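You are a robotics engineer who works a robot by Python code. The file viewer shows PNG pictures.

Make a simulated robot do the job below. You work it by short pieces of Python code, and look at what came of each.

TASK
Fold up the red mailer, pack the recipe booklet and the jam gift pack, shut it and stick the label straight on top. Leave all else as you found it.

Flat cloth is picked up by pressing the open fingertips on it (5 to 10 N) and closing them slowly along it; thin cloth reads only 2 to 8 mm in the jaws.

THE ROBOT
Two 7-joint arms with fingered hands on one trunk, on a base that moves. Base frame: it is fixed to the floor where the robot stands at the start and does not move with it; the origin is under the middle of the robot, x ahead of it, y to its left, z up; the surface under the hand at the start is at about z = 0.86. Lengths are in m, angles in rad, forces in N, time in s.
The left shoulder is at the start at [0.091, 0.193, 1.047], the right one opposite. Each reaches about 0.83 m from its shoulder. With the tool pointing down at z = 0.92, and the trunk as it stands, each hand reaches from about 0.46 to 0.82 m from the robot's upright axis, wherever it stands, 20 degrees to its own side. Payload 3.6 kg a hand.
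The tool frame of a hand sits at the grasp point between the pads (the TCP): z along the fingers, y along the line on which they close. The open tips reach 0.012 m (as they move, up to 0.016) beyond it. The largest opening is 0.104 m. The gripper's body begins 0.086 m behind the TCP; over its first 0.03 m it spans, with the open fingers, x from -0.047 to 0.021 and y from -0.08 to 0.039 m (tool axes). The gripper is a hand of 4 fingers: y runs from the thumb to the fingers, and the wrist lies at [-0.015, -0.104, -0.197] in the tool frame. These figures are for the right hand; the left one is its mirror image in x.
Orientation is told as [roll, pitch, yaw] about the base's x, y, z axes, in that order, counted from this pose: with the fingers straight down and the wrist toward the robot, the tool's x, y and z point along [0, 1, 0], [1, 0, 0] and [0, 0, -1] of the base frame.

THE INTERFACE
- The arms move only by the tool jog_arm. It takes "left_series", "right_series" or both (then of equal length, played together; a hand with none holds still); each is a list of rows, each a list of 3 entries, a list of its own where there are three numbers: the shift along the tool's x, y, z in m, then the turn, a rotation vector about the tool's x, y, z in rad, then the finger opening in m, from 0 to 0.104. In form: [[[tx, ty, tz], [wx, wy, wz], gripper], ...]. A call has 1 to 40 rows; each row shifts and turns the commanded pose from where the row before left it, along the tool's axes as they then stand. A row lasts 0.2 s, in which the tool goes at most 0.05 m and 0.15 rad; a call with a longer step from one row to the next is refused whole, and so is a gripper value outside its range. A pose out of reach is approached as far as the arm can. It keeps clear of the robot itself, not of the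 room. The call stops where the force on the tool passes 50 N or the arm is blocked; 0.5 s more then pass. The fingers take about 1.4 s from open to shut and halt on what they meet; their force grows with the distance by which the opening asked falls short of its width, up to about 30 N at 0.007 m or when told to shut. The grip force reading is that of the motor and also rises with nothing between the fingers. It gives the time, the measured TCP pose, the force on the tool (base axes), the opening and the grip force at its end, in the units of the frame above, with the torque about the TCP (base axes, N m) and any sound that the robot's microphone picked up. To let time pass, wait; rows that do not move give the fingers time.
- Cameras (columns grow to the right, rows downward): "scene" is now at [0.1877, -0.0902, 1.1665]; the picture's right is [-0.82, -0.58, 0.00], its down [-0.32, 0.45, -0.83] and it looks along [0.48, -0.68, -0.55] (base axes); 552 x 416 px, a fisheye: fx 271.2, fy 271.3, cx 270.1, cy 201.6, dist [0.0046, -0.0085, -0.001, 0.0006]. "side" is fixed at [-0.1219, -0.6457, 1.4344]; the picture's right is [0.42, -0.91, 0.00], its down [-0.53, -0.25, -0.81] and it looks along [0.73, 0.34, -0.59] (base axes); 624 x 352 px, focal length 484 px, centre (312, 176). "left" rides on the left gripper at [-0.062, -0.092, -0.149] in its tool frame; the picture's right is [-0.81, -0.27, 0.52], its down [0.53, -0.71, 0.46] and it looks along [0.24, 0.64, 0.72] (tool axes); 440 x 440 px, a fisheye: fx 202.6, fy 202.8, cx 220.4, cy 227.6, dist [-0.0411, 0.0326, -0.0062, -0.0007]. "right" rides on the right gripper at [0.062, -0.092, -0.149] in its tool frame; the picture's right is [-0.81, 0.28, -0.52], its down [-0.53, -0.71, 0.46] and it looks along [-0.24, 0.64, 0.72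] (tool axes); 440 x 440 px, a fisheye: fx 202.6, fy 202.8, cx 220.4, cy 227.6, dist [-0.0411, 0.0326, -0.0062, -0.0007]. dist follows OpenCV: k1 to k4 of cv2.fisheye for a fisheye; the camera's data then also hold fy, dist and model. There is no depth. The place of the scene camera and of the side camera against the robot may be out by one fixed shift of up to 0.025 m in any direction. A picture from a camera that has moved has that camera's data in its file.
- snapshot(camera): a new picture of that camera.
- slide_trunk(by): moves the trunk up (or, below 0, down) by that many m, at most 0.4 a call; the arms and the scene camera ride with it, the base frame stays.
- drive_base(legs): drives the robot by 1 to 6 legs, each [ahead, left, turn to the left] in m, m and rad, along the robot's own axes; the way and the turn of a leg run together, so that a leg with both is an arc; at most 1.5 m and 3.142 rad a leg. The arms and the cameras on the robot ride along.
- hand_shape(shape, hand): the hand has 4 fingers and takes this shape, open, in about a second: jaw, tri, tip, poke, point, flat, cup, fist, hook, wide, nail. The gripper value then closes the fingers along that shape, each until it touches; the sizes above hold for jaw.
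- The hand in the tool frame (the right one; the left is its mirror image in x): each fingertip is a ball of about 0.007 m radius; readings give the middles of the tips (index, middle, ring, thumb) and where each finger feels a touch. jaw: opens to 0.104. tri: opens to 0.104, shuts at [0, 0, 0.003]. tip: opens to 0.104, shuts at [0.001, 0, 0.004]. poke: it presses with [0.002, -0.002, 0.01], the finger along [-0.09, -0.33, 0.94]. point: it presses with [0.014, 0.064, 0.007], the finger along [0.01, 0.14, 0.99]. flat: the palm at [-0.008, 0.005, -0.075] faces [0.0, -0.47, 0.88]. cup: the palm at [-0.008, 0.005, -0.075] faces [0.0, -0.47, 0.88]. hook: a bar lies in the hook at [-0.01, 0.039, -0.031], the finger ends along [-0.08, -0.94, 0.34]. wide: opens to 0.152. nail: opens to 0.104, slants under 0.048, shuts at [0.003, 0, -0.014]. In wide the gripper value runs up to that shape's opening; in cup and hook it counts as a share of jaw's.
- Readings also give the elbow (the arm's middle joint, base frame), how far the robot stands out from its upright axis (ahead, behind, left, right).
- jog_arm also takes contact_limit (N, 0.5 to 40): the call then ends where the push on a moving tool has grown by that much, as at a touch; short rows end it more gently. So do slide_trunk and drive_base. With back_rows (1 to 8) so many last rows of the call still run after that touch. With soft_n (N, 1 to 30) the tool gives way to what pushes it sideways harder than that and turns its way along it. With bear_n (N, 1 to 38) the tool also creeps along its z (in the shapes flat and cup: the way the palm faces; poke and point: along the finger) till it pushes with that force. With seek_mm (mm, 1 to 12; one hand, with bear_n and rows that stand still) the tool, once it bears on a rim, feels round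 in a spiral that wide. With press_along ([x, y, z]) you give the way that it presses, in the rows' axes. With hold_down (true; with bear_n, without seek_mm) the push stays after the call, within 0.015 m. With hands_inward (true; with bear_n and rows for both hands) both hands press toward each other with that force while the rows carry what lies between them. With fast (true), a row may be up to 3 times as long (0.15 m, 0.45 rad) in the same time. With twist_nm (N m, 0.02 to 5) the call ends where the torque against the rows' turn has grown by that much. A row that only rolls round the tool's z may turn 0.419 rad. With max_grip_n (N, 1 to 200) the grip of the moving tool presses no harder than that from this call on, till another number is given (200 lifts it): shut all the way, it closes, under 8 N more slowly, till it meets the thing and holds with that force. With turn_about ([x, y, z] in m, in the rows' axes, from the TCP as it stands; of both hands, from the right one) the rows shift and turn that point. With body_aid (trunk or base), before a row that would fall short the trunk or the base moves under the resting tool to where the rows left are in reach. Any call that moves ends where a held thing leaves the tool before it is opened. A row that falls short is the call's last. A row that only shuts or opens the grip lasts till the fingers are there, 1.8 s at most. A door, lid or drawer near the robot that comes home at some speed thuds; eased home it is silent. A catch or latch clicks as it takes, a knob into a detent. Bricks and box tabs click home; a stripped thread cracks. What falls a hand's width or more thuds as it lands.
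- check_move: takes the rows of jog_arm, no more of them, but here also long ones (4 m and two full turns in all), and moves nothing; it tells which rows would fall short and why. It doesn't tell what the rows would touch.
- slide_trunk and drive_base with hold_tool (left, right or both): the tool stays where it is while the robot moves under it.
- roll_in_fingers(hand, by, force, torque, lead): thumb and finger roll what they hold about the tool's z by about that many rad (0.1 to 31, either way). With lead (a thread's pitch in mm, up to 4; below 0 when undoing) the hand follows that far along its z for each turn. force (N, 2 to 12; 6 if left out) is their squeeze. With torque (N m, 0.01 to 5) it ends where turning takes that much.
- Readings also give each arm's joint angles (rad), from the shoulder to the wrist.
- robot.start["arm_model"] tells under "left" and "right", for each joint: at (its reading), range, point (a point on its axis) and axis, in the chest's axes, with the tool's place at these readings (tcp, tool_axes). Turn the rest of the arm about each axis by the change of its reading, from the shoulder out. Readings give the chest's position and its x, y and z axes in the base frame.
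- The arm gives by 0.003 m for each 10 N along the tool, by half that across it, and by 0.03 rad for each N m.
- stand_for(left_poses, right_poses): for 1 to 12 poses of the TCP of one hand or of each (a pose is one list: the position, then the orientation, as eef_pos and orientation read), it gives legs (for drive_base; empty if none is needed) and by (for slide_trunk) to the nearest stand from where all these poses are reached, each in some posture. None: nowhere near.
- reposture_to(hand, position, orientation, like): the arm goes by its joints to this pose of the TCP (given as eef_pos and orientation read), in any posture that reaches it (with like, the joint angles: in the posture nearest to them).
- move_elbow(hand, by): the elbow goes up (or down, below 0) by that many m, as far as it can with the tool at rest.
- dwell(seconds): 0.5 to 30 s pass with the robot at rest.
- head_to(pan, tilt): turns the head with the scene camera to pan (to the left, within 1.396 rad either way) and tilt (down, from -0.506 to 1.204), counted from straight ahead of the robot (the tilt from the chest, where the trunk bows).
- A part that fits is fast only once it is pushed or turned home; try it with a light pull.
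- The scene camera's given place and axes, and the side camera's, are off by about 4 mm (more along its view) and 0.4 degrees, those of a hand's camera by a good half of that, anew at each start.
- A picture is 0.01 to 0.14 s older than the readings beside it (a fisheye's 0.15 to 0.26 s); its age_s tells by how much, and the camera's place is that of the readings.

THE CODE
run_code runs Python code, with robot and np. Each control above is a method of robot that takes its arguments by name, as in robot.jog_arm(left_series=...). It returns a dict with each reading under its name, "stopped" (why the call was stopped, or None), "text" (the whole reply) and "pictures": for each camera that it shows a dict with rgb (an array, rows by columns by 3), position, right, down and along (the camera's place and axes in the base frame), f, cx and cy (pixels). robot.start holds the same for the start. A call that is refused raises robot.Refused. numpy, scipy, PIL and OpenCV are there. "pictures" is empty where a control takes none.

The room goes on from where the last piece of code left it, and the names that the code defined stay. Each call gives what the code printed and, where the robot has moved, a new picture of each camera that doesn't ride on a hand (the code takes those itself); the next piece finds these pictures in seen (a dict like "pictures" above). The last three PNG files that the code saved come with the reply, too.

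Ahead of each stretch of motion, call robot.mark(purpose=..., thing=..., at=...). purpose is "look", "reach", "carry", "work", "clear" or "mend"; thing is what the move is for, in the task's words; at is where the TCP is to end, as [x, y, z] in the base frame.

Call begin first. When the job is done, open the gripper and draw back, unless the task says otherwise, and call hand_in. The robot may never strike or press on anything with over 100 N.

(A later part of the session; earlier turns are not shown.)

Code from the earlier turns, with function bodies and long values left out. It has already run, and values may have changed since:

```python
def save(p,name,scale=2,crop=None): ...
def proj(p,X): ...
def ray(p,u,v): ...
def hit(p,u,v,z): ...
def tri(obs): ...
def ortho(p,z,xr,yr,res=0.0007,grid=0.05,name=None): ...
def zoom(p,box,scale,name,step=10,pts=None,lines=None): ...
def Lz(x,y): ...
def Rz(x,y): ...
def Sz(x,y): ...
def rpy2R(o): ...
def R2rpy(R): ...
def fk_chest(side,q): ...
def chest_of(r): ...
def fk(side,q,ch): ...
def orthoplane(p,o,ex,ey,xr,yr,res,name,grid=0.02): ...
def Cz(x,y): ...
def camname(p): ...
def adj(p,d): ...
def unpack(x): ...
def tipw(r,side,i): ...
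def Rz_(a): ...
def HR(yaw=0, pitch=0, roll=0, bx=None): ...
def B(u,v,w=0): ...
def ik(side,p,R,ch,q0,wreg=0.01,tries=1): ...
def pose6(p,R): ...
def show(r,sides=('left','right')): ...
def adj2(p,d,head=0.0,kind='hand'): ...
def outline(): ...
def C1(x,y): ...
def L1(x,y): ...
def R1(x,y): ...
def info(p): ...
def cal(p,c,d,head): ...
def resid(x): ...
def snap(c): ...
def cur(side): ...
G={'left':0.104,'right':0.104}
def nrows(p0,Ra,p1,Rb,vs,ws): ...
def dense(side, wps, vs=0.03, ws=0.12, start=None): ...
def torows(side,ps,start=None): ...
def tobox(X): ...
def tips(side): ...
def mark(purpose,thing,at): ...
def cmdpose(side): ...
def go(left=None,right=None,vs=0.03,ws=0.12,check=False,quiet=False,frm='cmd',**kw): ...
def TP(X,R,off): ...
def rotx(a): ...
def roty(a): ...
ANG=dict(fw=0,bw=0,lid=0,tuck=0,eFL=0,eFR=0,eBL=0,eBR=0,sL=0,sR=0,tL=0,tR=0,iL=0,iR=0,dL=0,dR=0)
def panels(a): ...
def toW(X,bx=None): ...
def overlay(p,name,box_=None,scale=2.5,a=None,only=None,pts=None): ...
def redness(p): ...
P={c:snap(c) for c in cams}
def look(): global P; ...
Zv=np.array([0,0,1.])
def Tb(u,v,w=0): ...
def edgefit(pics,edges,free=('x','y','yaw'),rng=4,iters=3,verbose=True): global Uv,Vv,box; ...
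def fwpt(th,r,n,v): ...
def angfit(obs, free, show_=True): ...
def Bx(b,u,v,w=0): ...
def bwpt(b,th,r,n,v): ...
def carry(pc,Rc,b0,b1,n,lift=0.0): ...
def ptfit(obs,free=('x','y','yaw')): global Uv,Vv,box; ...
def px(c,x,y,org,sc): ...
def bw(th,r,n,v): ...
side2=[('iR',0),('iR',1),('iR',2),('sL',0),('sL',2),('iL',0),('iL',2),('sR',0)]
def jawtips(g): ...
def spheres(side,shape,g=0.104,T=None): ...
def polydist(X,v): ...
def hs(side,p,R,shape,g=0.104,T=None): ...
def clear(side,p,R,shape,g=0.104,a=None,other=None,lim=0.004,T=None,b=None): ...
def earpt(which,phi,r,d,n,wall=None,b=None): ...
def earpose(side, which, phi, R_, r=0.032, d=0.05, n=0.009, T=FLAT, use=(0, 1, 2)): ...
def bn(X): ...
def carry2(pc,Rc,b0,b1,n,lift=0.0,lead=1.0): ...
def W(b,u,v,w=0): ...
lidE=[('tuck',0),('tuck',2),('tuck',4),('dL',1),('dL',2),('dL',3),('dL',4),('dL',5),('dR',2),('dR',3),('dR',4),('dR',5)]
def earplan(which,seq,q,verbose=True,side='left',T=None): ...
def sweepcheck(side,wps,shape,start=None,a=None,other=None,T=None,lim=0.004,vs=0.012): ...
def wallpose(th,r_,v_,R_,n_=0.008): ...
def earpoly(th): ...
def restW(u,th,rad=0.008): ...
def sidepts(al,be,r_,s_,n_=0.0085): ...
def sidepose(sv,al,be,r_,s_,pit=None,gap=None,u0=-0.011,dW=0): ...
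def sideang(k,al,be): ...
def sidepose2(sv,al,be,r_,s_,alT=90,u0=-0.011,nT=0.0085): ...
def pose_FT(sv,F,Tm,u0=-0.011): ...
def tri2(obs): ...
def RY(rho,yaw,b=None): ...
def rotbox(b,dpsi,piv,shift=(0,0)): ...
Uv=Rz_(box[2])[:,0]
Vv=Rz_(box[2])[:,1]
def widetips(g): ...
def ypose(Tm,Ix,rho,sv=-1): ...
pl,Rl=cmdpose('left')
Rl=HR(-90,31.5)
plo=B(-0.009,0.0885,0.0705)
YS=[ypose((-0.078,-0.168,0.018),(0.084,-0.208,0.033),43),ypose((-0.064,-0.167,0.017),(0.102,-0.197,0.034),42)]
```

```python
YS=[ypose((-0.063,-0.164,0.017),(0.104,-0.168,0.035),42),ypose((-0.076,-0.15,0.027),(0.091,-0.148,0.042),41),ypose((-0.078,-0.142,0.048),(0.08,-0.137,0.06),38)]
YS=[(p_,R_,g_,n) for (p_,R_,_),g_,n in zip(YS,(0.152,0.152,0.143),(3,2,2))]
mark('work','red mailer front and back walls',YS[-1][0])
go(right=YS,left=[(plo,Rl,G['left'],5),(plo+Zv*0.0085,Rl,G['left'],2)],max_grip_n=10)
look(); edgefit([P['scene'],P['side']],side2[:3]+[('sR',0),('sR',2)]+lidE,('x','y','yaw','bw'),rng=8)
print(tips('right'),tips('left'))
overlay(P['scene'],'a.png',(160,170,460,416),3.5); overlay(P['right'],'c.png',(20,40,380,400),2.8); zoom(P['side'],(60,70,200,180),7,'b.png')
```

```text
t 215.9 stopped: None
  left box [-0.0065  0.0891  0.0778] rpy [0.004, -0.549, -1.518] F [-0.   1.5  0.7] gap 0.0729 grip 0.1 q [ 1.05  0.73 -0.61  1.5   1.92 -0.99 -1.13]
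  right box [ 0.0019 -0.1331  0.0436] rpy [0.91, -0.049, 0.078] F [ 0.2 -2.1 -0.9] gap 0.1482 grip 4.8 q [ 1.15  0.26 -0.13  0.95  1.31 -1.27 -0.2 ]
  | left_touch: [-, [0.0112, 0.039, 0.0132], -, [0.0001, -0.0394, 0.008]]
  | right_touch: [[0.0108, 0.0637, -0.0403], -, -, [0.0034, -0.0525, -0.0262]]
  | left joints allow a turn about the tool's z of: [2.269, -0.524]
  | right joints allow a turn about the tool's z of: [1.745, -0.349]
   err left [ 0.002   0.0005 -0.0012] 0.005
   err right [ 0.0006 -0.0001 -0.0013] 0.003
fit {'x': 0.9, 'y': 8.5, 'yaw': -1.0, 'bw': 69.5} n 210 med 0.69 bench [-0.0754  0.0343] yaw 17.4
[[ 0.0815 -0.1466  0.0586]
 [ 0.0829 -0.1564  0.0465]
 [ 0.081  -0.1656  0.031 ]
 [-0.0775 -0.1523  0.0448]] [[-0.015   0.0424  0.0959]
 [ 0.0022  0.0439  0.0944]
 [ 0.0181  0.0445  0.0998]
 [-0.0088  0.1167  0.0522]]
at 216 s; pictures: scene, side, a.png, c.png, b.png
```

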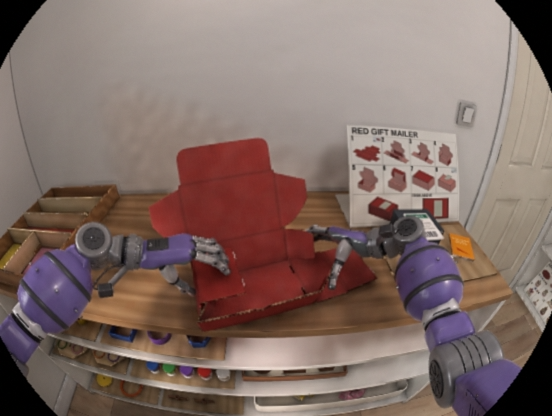

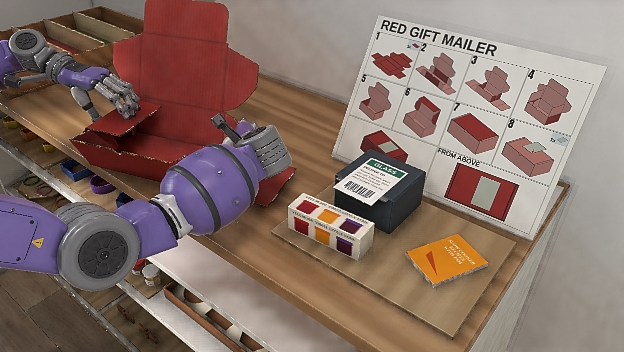

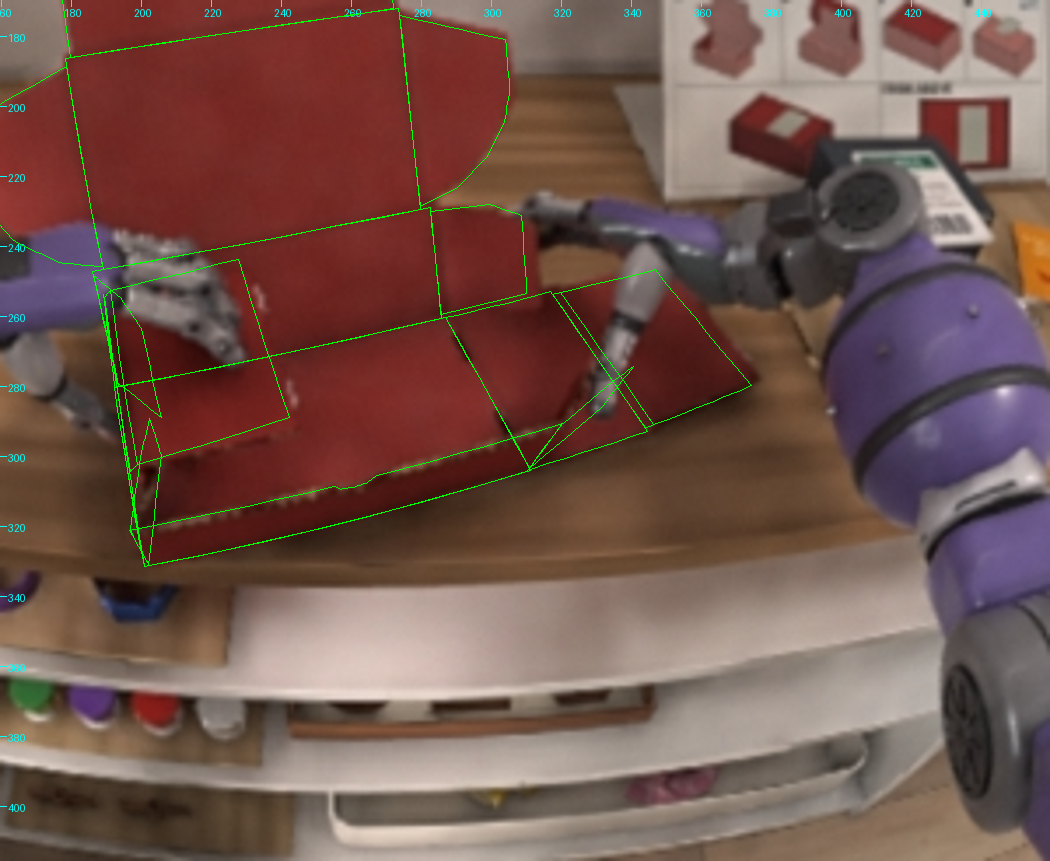

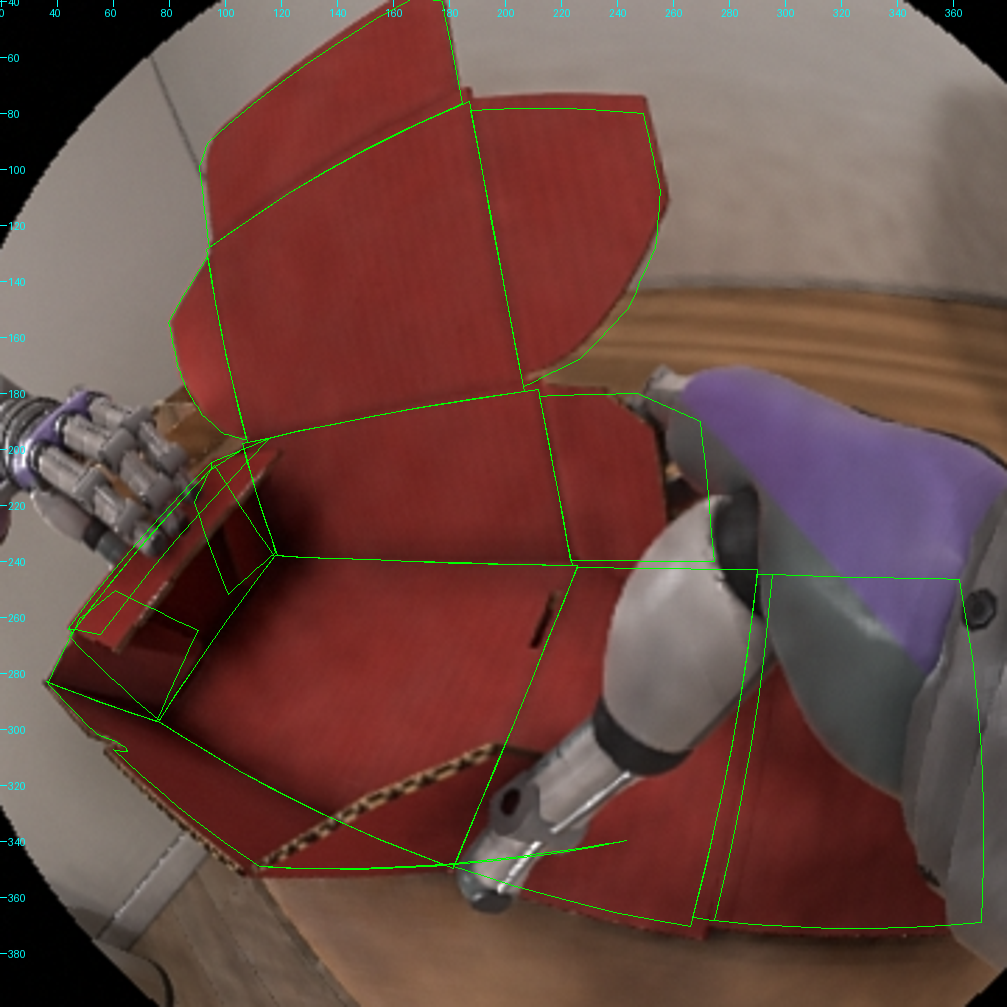

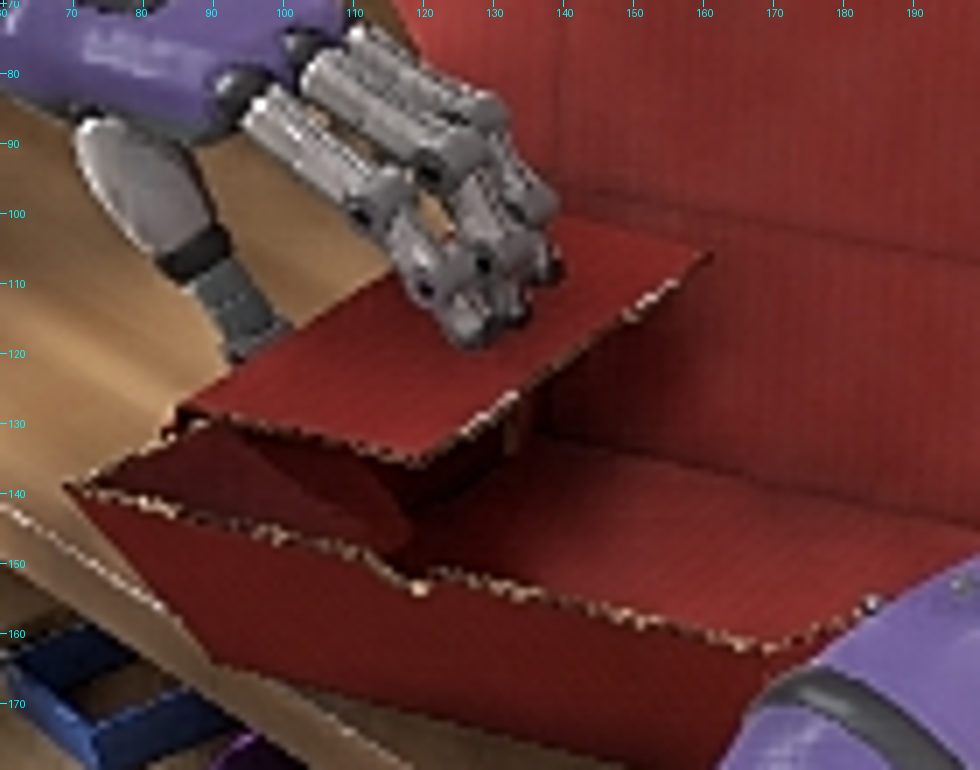

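```python
pl,Rl=cmdpose('left'); print(tobox(pl))
YS=[ypose((-0.070,-0.146,0.047),(0.070,-0.141,0.059),38),ypose((-0.061,-0.142,0.049),(0.060,-0.137,0.061),38)]
print([y[2] for y in YS])
YS=[(p_,R_,g_,3) for p_,R_,g_ in YS]
mark('work','red mailer front and back walls',YS[-1][0])
go(right=YS,left=[(pl+Vv*0.021-Zv*0.001,Rl,G['left'],4)])
look(); ANG['bw']=78; edgefit([P['scene'],P['side']],side2[:3]+[('sR',0),('sR',2)]+lidE,('x','y','yaw','bw'),rng=8)
print(tips('right'),tips('left'))
overlay(P['scene'],'a.png',(160,170,460,416),3.5); overlay(P['right'],'c.png',(20,40,380,400),2.8); zoom(P['side'],(60,70,200,180),7,'b.png')
```

```text
[-0.01048194  0.07969557  0.0787212 ]
[0.1256, 0.1067]
t 217.7 stopped: None
  left box [-0.0104  0.1028  0.0777] rpy [0.003, -0.554, -1.519] F [-0.4 -1.   3.1] gap 0.0709 grip 0.2 q [ 1.01  0.76 -0.57  1.51  1.95 -1.01 -1.16]
  right box [-0.0009 -0.1434  0.0504] rpy [0.913, -0.074, 0.071] F [ 0.1 -1.2 -0.3] gap 0.1451 grip 7.7 q [ 1.12  0.26 -0.11  1.    1.31 -1.26 -0.18]
  | left_touch: [-, [0.0104, 0.0418, 0.0129], -, -]
  | right_touch: [[0.0093, 0.0694, -0.0147], -, -, [0.0025, -0.0572, -0.017]]
  | left joints allow a turn about the tool's z of: [2.269, -0.524]
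  | right joints allow a turn about the tool's z of: [1.745, -0.349]
   err left [ 0.0001  0.0021 -0.    ] 0.003
   err right [-0.0006 -0.0007 -0.0023] 0.007
fit {'x': -6.1, 'y': 9.0, 'yaw': -2.4, 'bw': 70.6} n 211 med 0.46 bench [-0.0836  0.0414] yaw 16.0
[[ 0.082  -0.1533  0.0648]
 [ 0.0864 -0.1633  0.0525]
 [ 0.084  -0.1729  0.0402]
 [-0.0664 -0.1626  0.0502]] [[-0.0121  0.0559  0.0957]
 [ 0.0046  0.0553  0.096 ]
 [ 0.0207  0.058   0.0999]
 [-0.0084  0.1281  0.0526]]
at 218 s; pictures: scene, side, a.png, c.png, b.png
```

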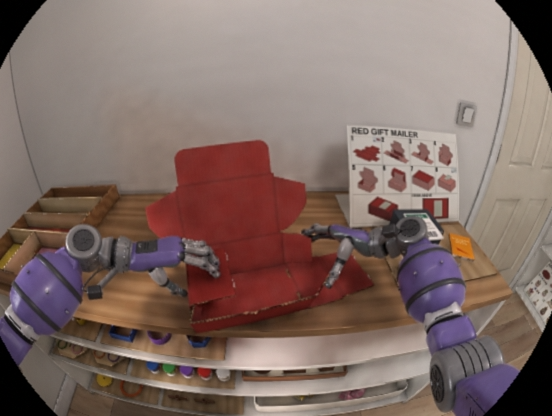

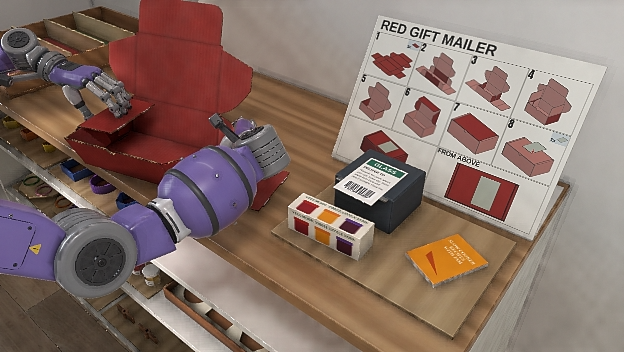

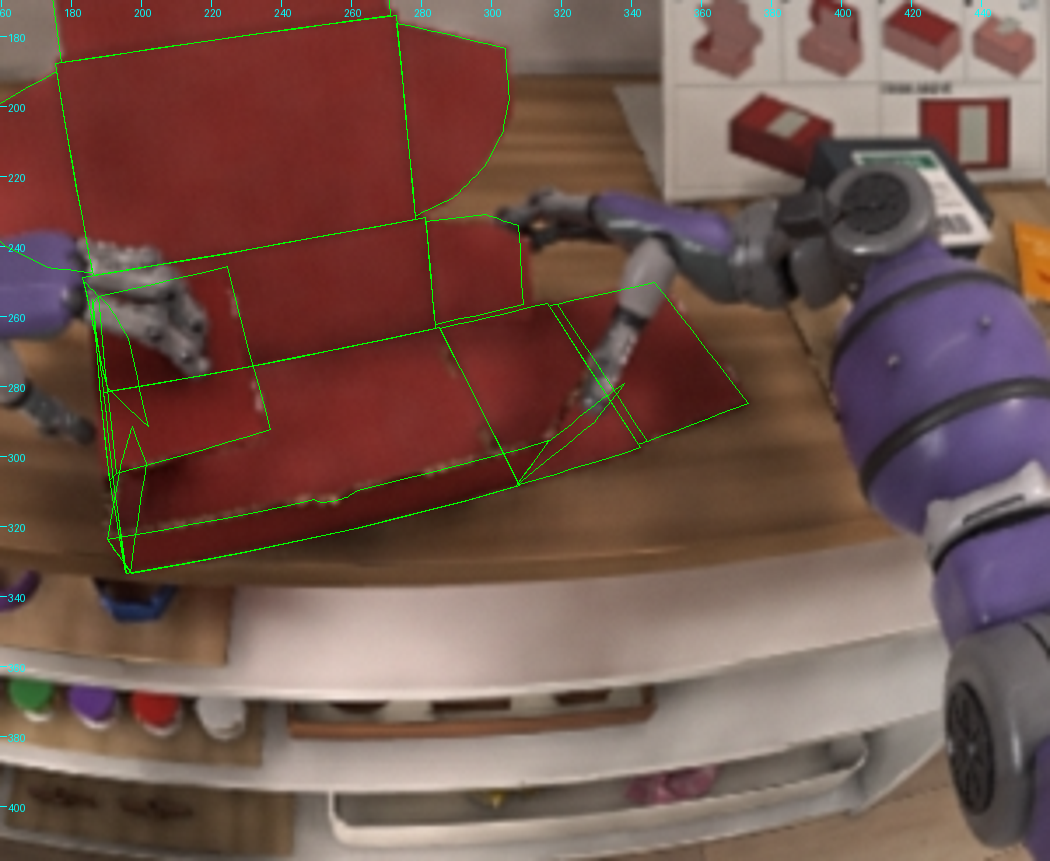

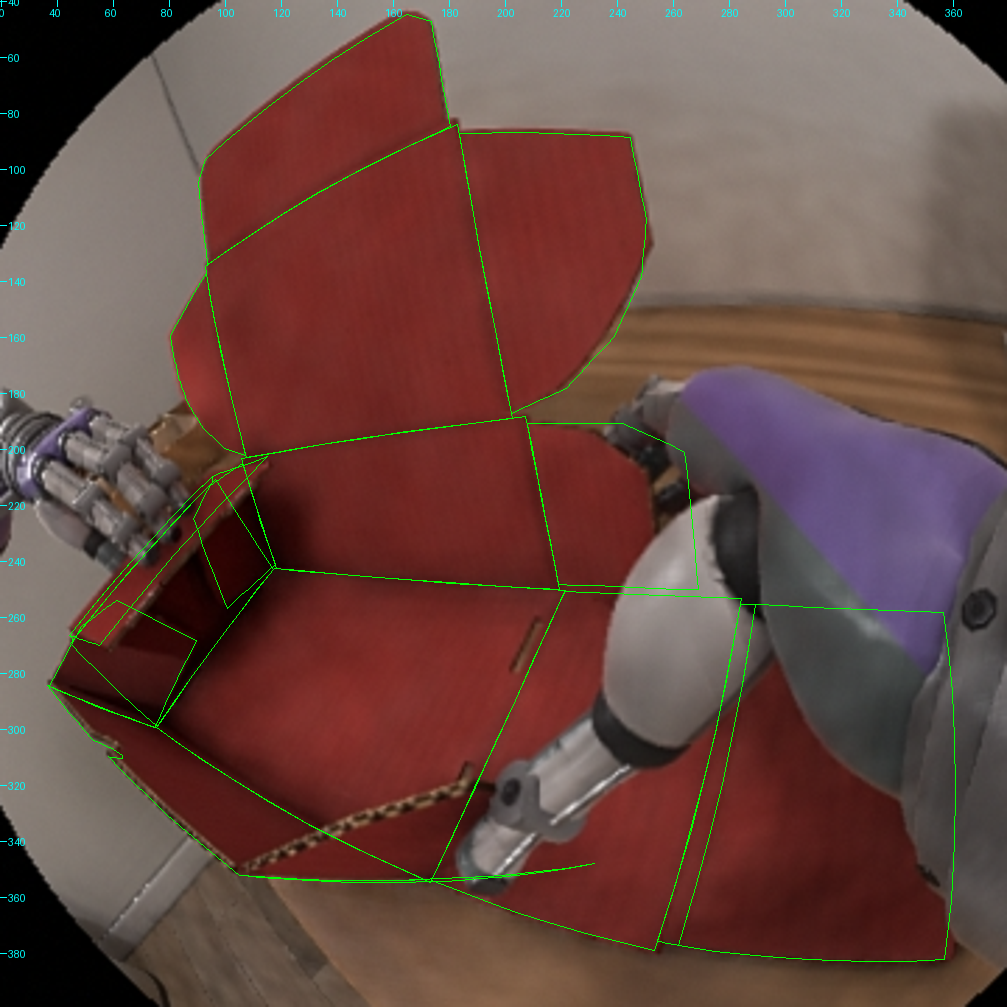

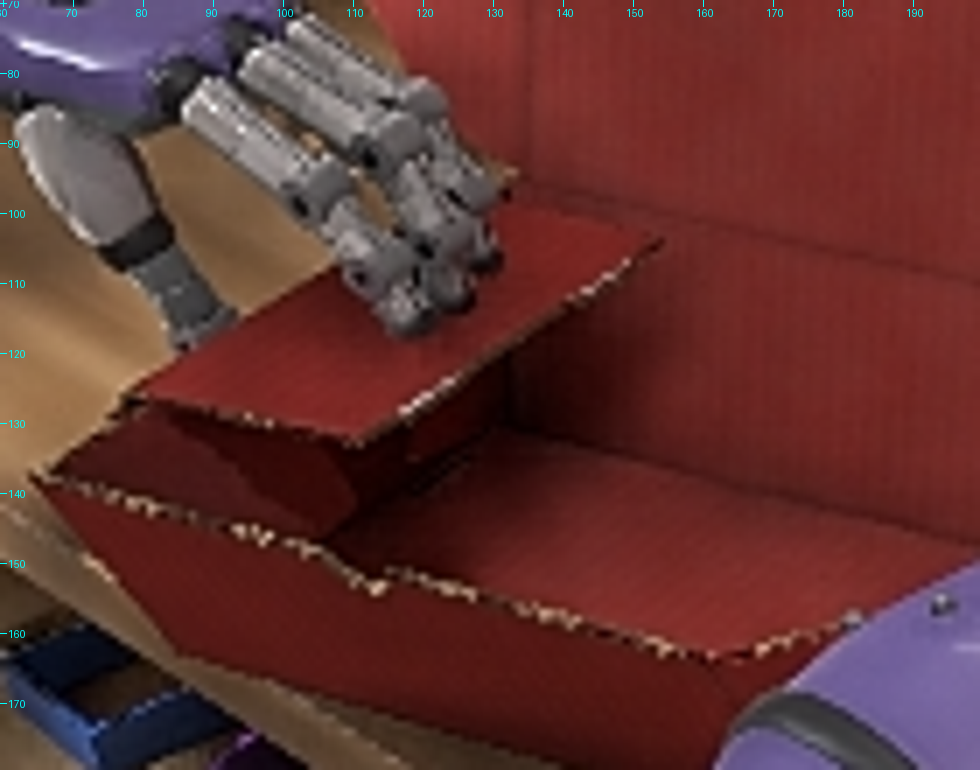

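```python
wl=pose_FT(1,(0.060,0.1015),(0.1268,0.0105),u0=-0.008); print(wl[2],clear('left',wl[0],wl[1],'jaw',wl[2],a={'sL':90}))
wm=pose_FT(1,(0.059,0.100),(0.133,0.03),u0=-0.008)
pr,Rr=cmdpose('right')
YS=[ypose((-0.080,-0.150,0.048),(0.087,-0.146,0.057),35)]
mark('work','red mailer front and back walls',YS[-1][0])
go(right=[(YS[0][0],YS[0][1],0.152,4)],left=[(*wm,2),(*wl,3)])
look(); edgefit([P['scene'],P['side']],side2[:3]+[('sR',0),('sR',2)]+lidE,('x','y','yaw','bw'),rng=8)
print(tips('right'),tips('left'))
ANG.update(sL=92,tL=40,iL=40)
overlay(P['scene'],'a.png',(160,170,460,416),3.5); overlay(P['left'],'c.png',(160,160,380,380),4.5); overlay(P['side'],'b.png',(50,70,190,180),7,only=['sL','tL','iL','fw'])
```

```text
0.0979 sL:thumb 2; iL:middle -7
t 221.4 stopped: None
  left box [-0.0062  0.0984  0.0582] rpy [-0.005, -0.938, -1.529] F [-0.5  2.4  2.6] gap 0.0987 grip 4.9 q [ 0.86  0.6  -0.37  1.23  2.29 -1.18 -1.62]
  right box [ 0.008  -0.1457  0.0489] rpy [0.96, -0.028, 0.047] F [-0.2 -0.3  0.9] gap 0.1522 grip 0.0 q [ 1.12  0.26 -0.11  1.    1.31 -1.27 -0.13]
  | left_touch: [[-0.0062, 0.0513, 0.0079], -, -, [0.0003, -0.0531, 0.0066]]
  | right_touch: [-, -, -, [-0.0005, -0.057, -0.021]]
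  | left joints allow a turn about the tool's z of: [1.745, -1.047]
  | right joints allow a turn about the tool's z of: [1.745, -0.524]
   err left [ 0.0018  0.0018 -0.0002] 0.006
   err right [ 0.0042 -0.007   0.0066] 0.012
fit {'x': -1.0, 'y': 0.7, 'yaw': 0.3, 'bw': 71.4} n 213 med 0.43 bench [-0.0848  0.0419] yaw 16.2
[[ 0.0906 -0.1547  0.0641]
 [ 0.0915 -0.1625  0.049 ]
 [ 0.0917 -0.1748  0.0383]
 [-0.0716 -0.1629  0.0507]] [[-0.0108  0.0611  0.1001]
 [ 0.0057  0.0609  0.1016]
 [ 0.0228  0.0662  0.1015]
 [-0.0053  0.1307  0.0106]]
at 222 s; pictures: scene, side, a.png, c.png, b.png
```

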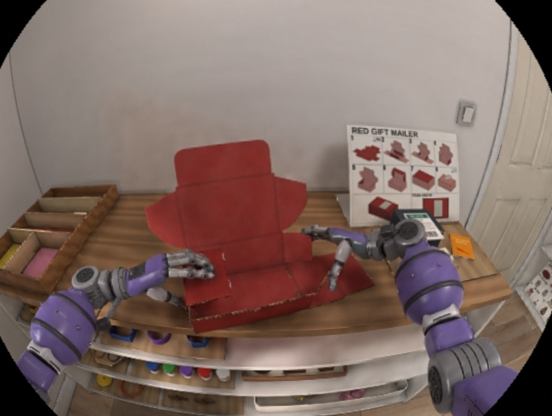

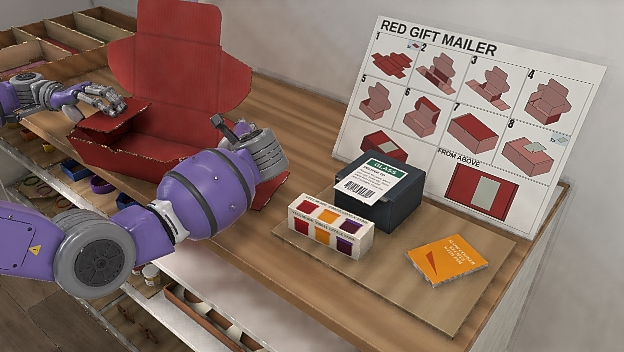

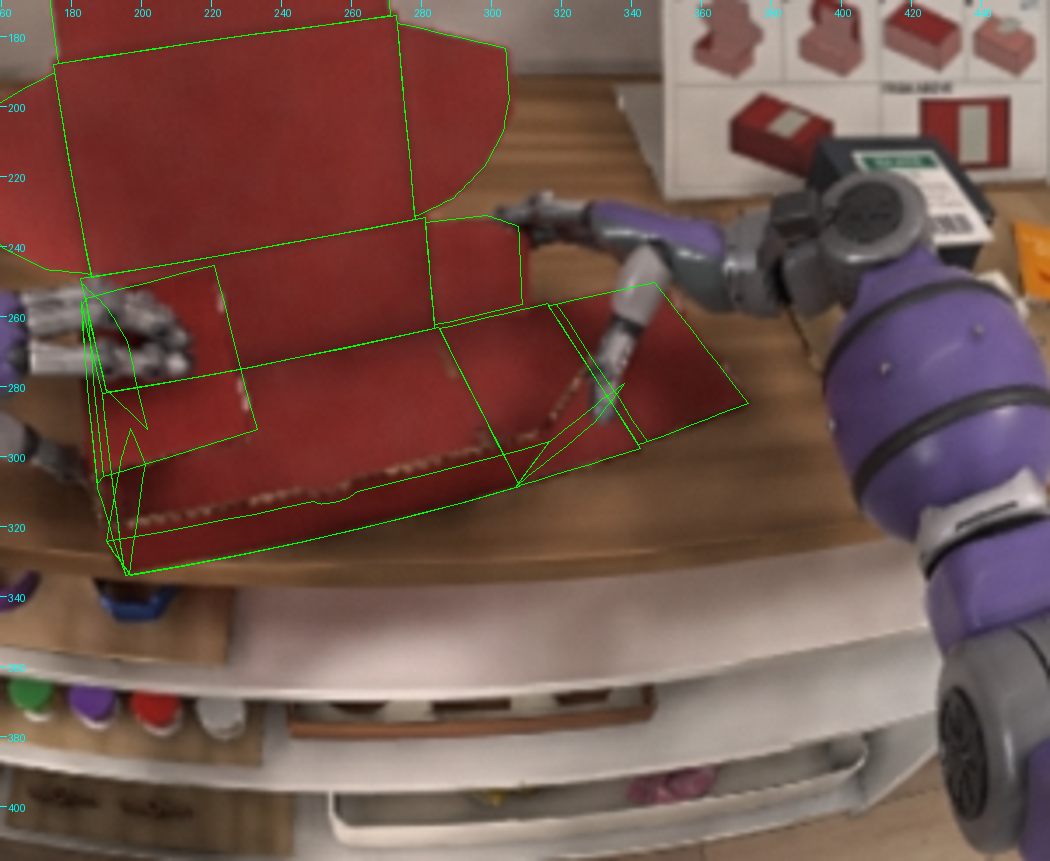

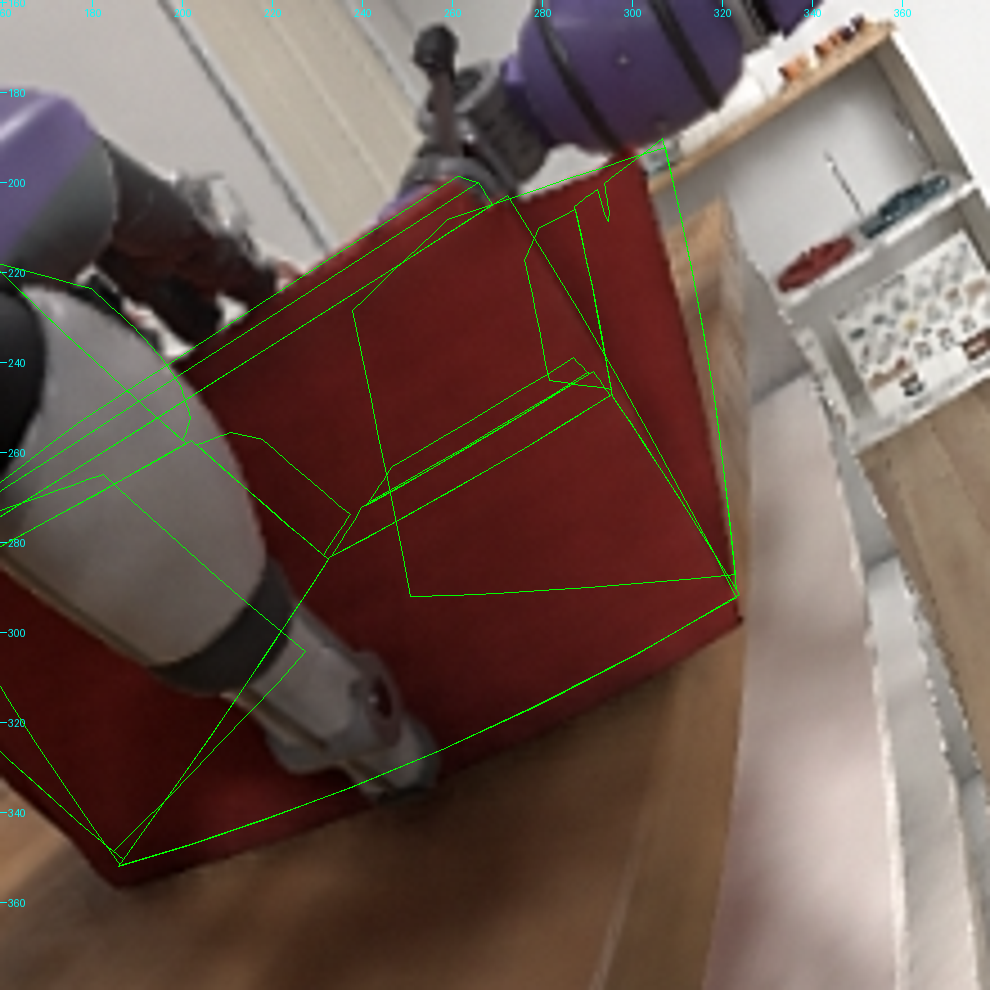

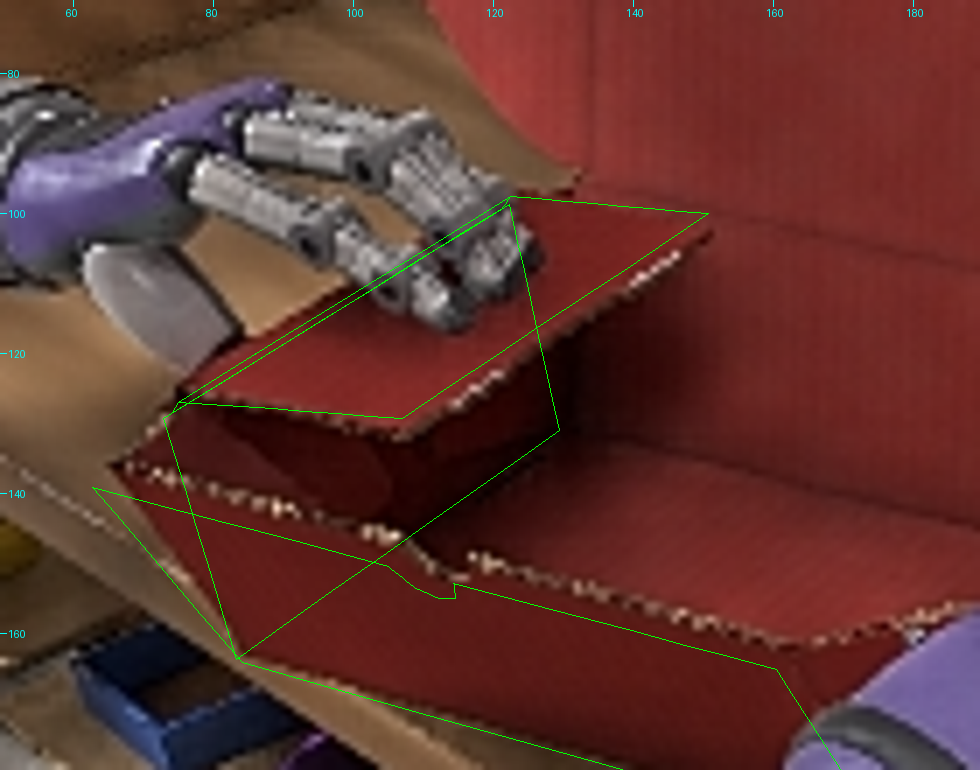

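```python
YS=[ypose((-0.081,-0.140,0.05),(0.086,-0.137,0.059),35),ypose((-0.083,-0.119,0.05),(0.084,-0.117,0.058),34)]
mark('work','red mailer front and back walls',YS[-1][0])
go(right=[(p_,R_,0.152,3) for p_,R_,g_ in YS],frm='cur')
look(); ANG['bw']=82; edgefit([P['scene'],P['side']],side2[:3]+[('sR',0),('sR',2)]+lidE,('x','y','yaw','bw'),rng=8)
print(tips('right'),tips('left'))
ANG.update(fw=86,eFR=50,eBR=45)
overlay(P['scene'],'a.png',(160,170,460,416),3.5); overlay(P['right'],'c.png',(20,40,380,400),2.8); overlay(P['side'],'b.png',(50,70,190,180),7,only=['sL','tL','iL','fw'])
```

```text
t 223.6 stopped: None
  left box [-0.0052  0.097   0.0576] rpy [-0.004, -0.935, -1.532] F [0.2 3.1 2.7] gap 0.093 grip 0.7 q [ 0.86  0.6  -0.37  1.24  2.28 -1.18 -1.62]
  right box [ 0.0018 -0.11    0.0449] rpy [0.98, -0.018, 0.025] F [ 0.  -2.7  1.7] gap 0.1517 grip 0.1 q [ 1.02  0.22 -0.13  1.16  1.26 -1.22 -0.01]
  | left_touch: [[-0.0059, 0.0471, 0.0078], -, [0.0263, 0.0441, 0.0034], [-0.0001, -0.0539, 0.0068]]
  | right_touch: [[0.0056, 0.0539, -0.0519], -, -, [0.0039, -0.0613, -0.0213]]
  | right joints allow a turn about the tool's z of: [1.92, -0.698]
   err right [ 0.001  -0.0015  0.0009] 0.003
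fit {'x': -3.2, 'y': 2.3, 'yaw': -3.5, 'bw': 78.2} n 226 med 0.42 bench [-0.0884  0.0433] yaw 14.2
[[ 0.0909 -0.1198  0.0594]
 [ 0.0921 -0.1271  0.0438]
 [ 0.0922 -0.1391  0.0329]
 [-0.0763 -0.1284  0.0527]] [[-0.0109  0.0609  0.0973]
 [ 0.0067  0.0608  0.0976]
 [ 0.023   0.0674  0.0958]
 [-0.0059  0.1271  0.0099]]
at 224 s; pictures: scene, side, a.png, c.png, b.png
```

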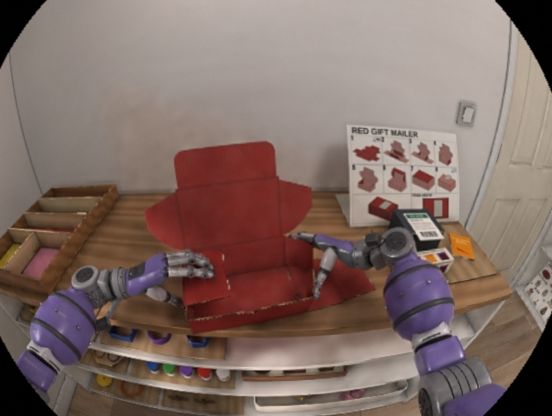

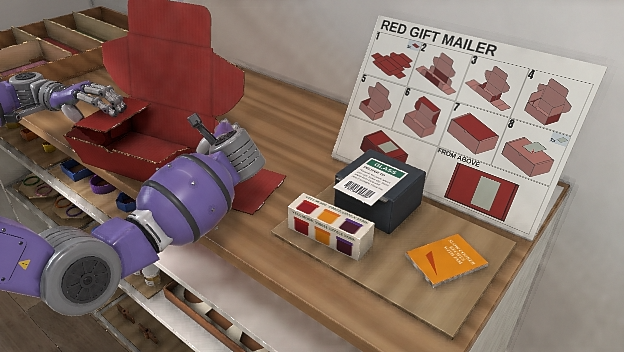

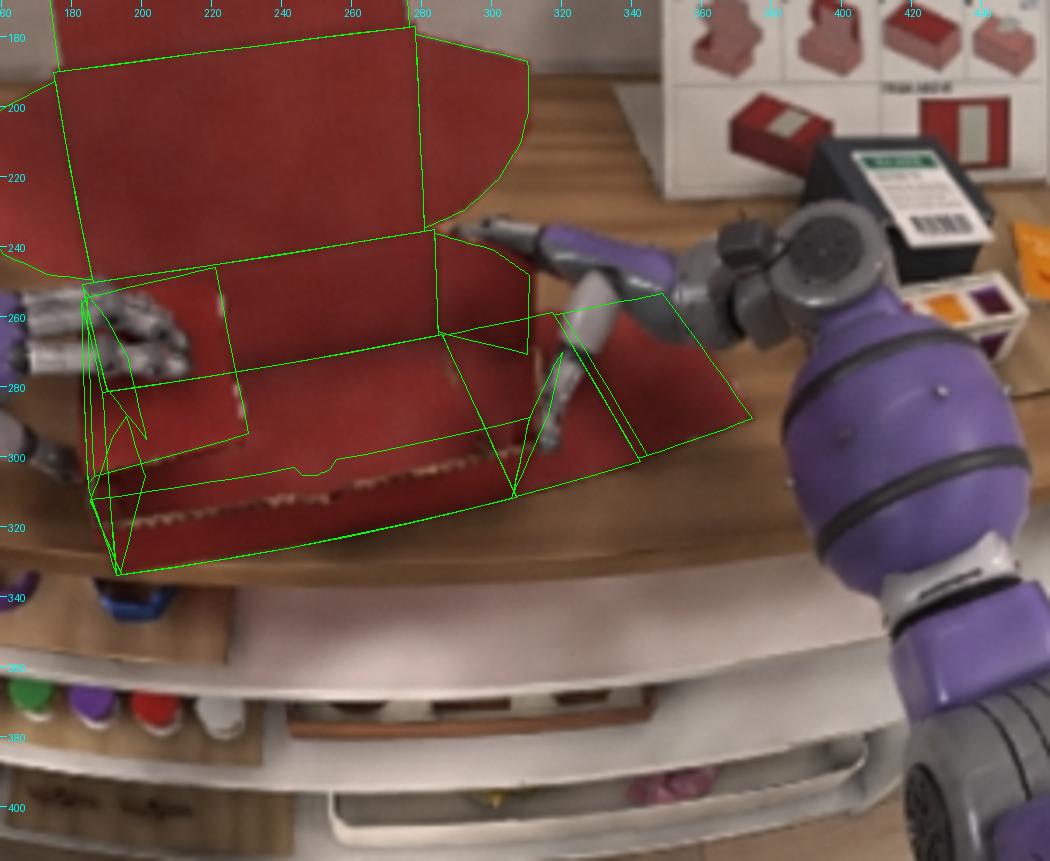

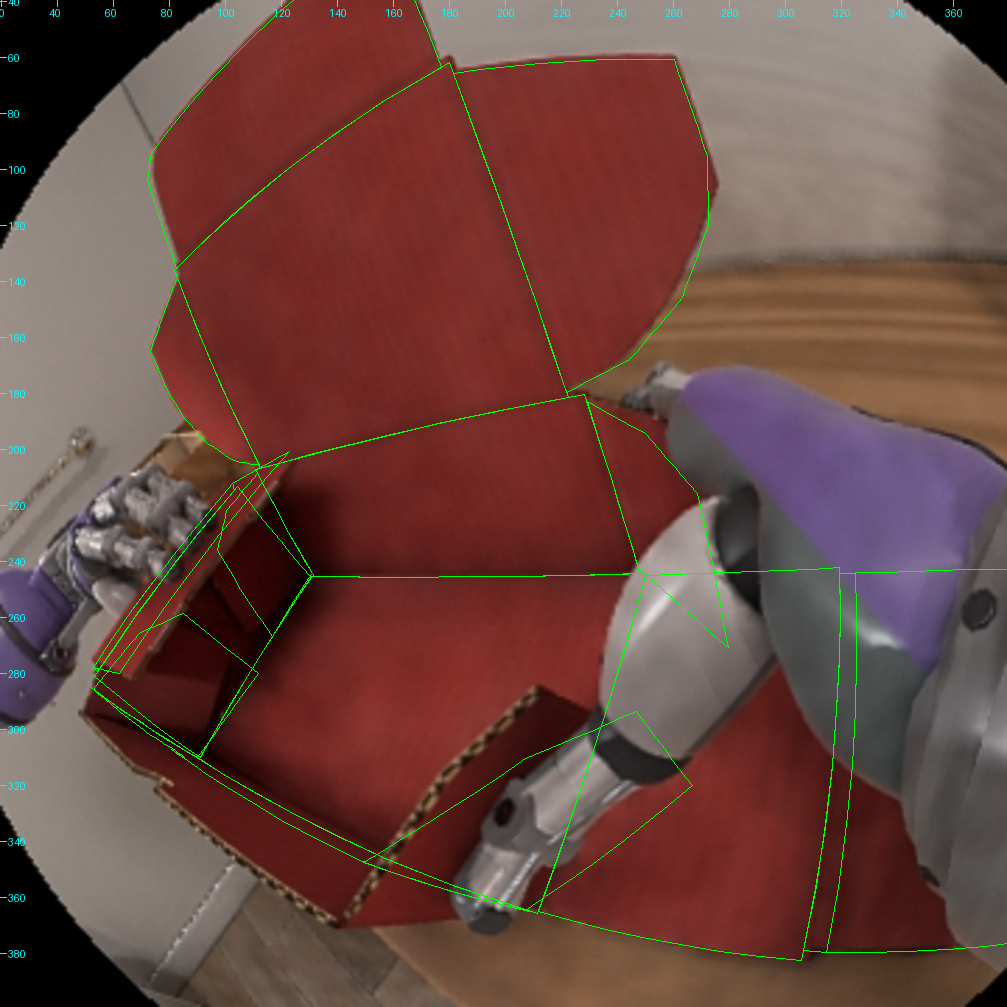

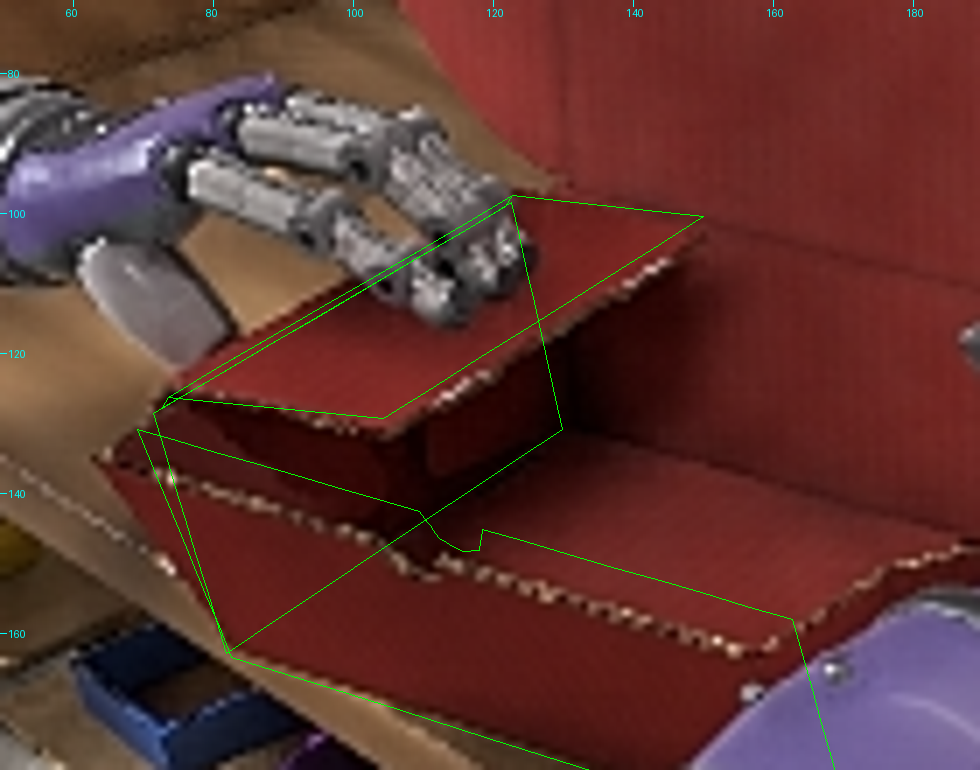

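```python
pl,Rl=cur('left'); pr,Rr=cur('right')
wl=pose_FT(1,(0.063,0.1035),(0.1262,0.0105),u0=-0.006)
mark('work','red mailer front and back walls',pr)
go(right=[(pr+Vv*0.004-Uv*0.004,Rr,0.152,2),(pr+Vv*0.004-Uv*0.004,Rr,0.128,4)],left=[(wl[0],wl[1],0.1,2)],frm='cur',max_grip_n=14)
look(); ANG['bw']=82; edgefit([P['scene'],P['side']],side2[:3]+[('sR',0),('sR',2)]+lidE,('x','y','yaw','bw'),rng=8)
print(tips('right'),tips('left'))
ANG.update(fw=80,eFR=70,eBR=45)
overlay(P['scene'],'a.png',(160,170,460,416),3.5); overlay(P['right'],'c.png',(20,40,380,400),2.8); overlay(P['side'],'b.png',(50,70,190,180),7,only=['sL','tL','iL','fw'])
```

```text
t 225.7 stopped: None
  left box [-0.0067  0.0985  0.0582] rpy [0.006, -0.969, -1.568] F [ 0.7  3.3 -0.2] gap 0.095 grip 0.0 q [ 0.88  0.58 -0.36  1.17  2.31 -1.25 -1.66]
  right box [ 0.0042 -0.1094  0.046 ] rpy [0.978, -0.019, 0.028] F [-0.6 -3.8  2.1] gap 0.1454 grip 4.6 q [ 1.    0.22 -0.13  1.19  1.26 -1.22  0.01]
  | left_mean force: [0.71, 2.29, 1.09]
  | left_touch: [[-0.0059, 0.0505, 0.0084], -, -, [-0.0003, -0.0596, 0.005]]
  | right_mean force: [-0.46, -3.26, 1.73]
  | right_touch: [[0.0073, 0.0531, -0.0476], -, -, [0.0016, -0.0752, -0.0058]]
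  | left joints allow a turn about the tool's z of: [1.571, -1.047]
  | right joints allow a turn about the tool's z of: [1.92, -0.698]
   err left [-0.0007  0.0006 -0.001 ] 0.009
   err right [-0.0006 -0.0013  0.0011] 0.004
fit {'x': -2.2, 'y': 5.3, 'yaw': -2.4, 'bw': 83.3} n 227 med 0.39 bench [-0.0918  0.0479] yaw 12.8
[[ 0.0875 -0.1147  0.0584]
 [ 0.088  -0.1259  0.0442]
 [ 0.085  -0.134   0.0311]
 [-0.0687 -0.129   0.0494]] [[-0.0122  0.0592  0.1   ]
 [ 0.0055  0.0586  0.1033]
 [ 0.0208  0.0649  0.1013]
 [-0.0067  0.128   0.0066]]
at 226 s; pictures: scene, side, a.png, c.png, b.png
```

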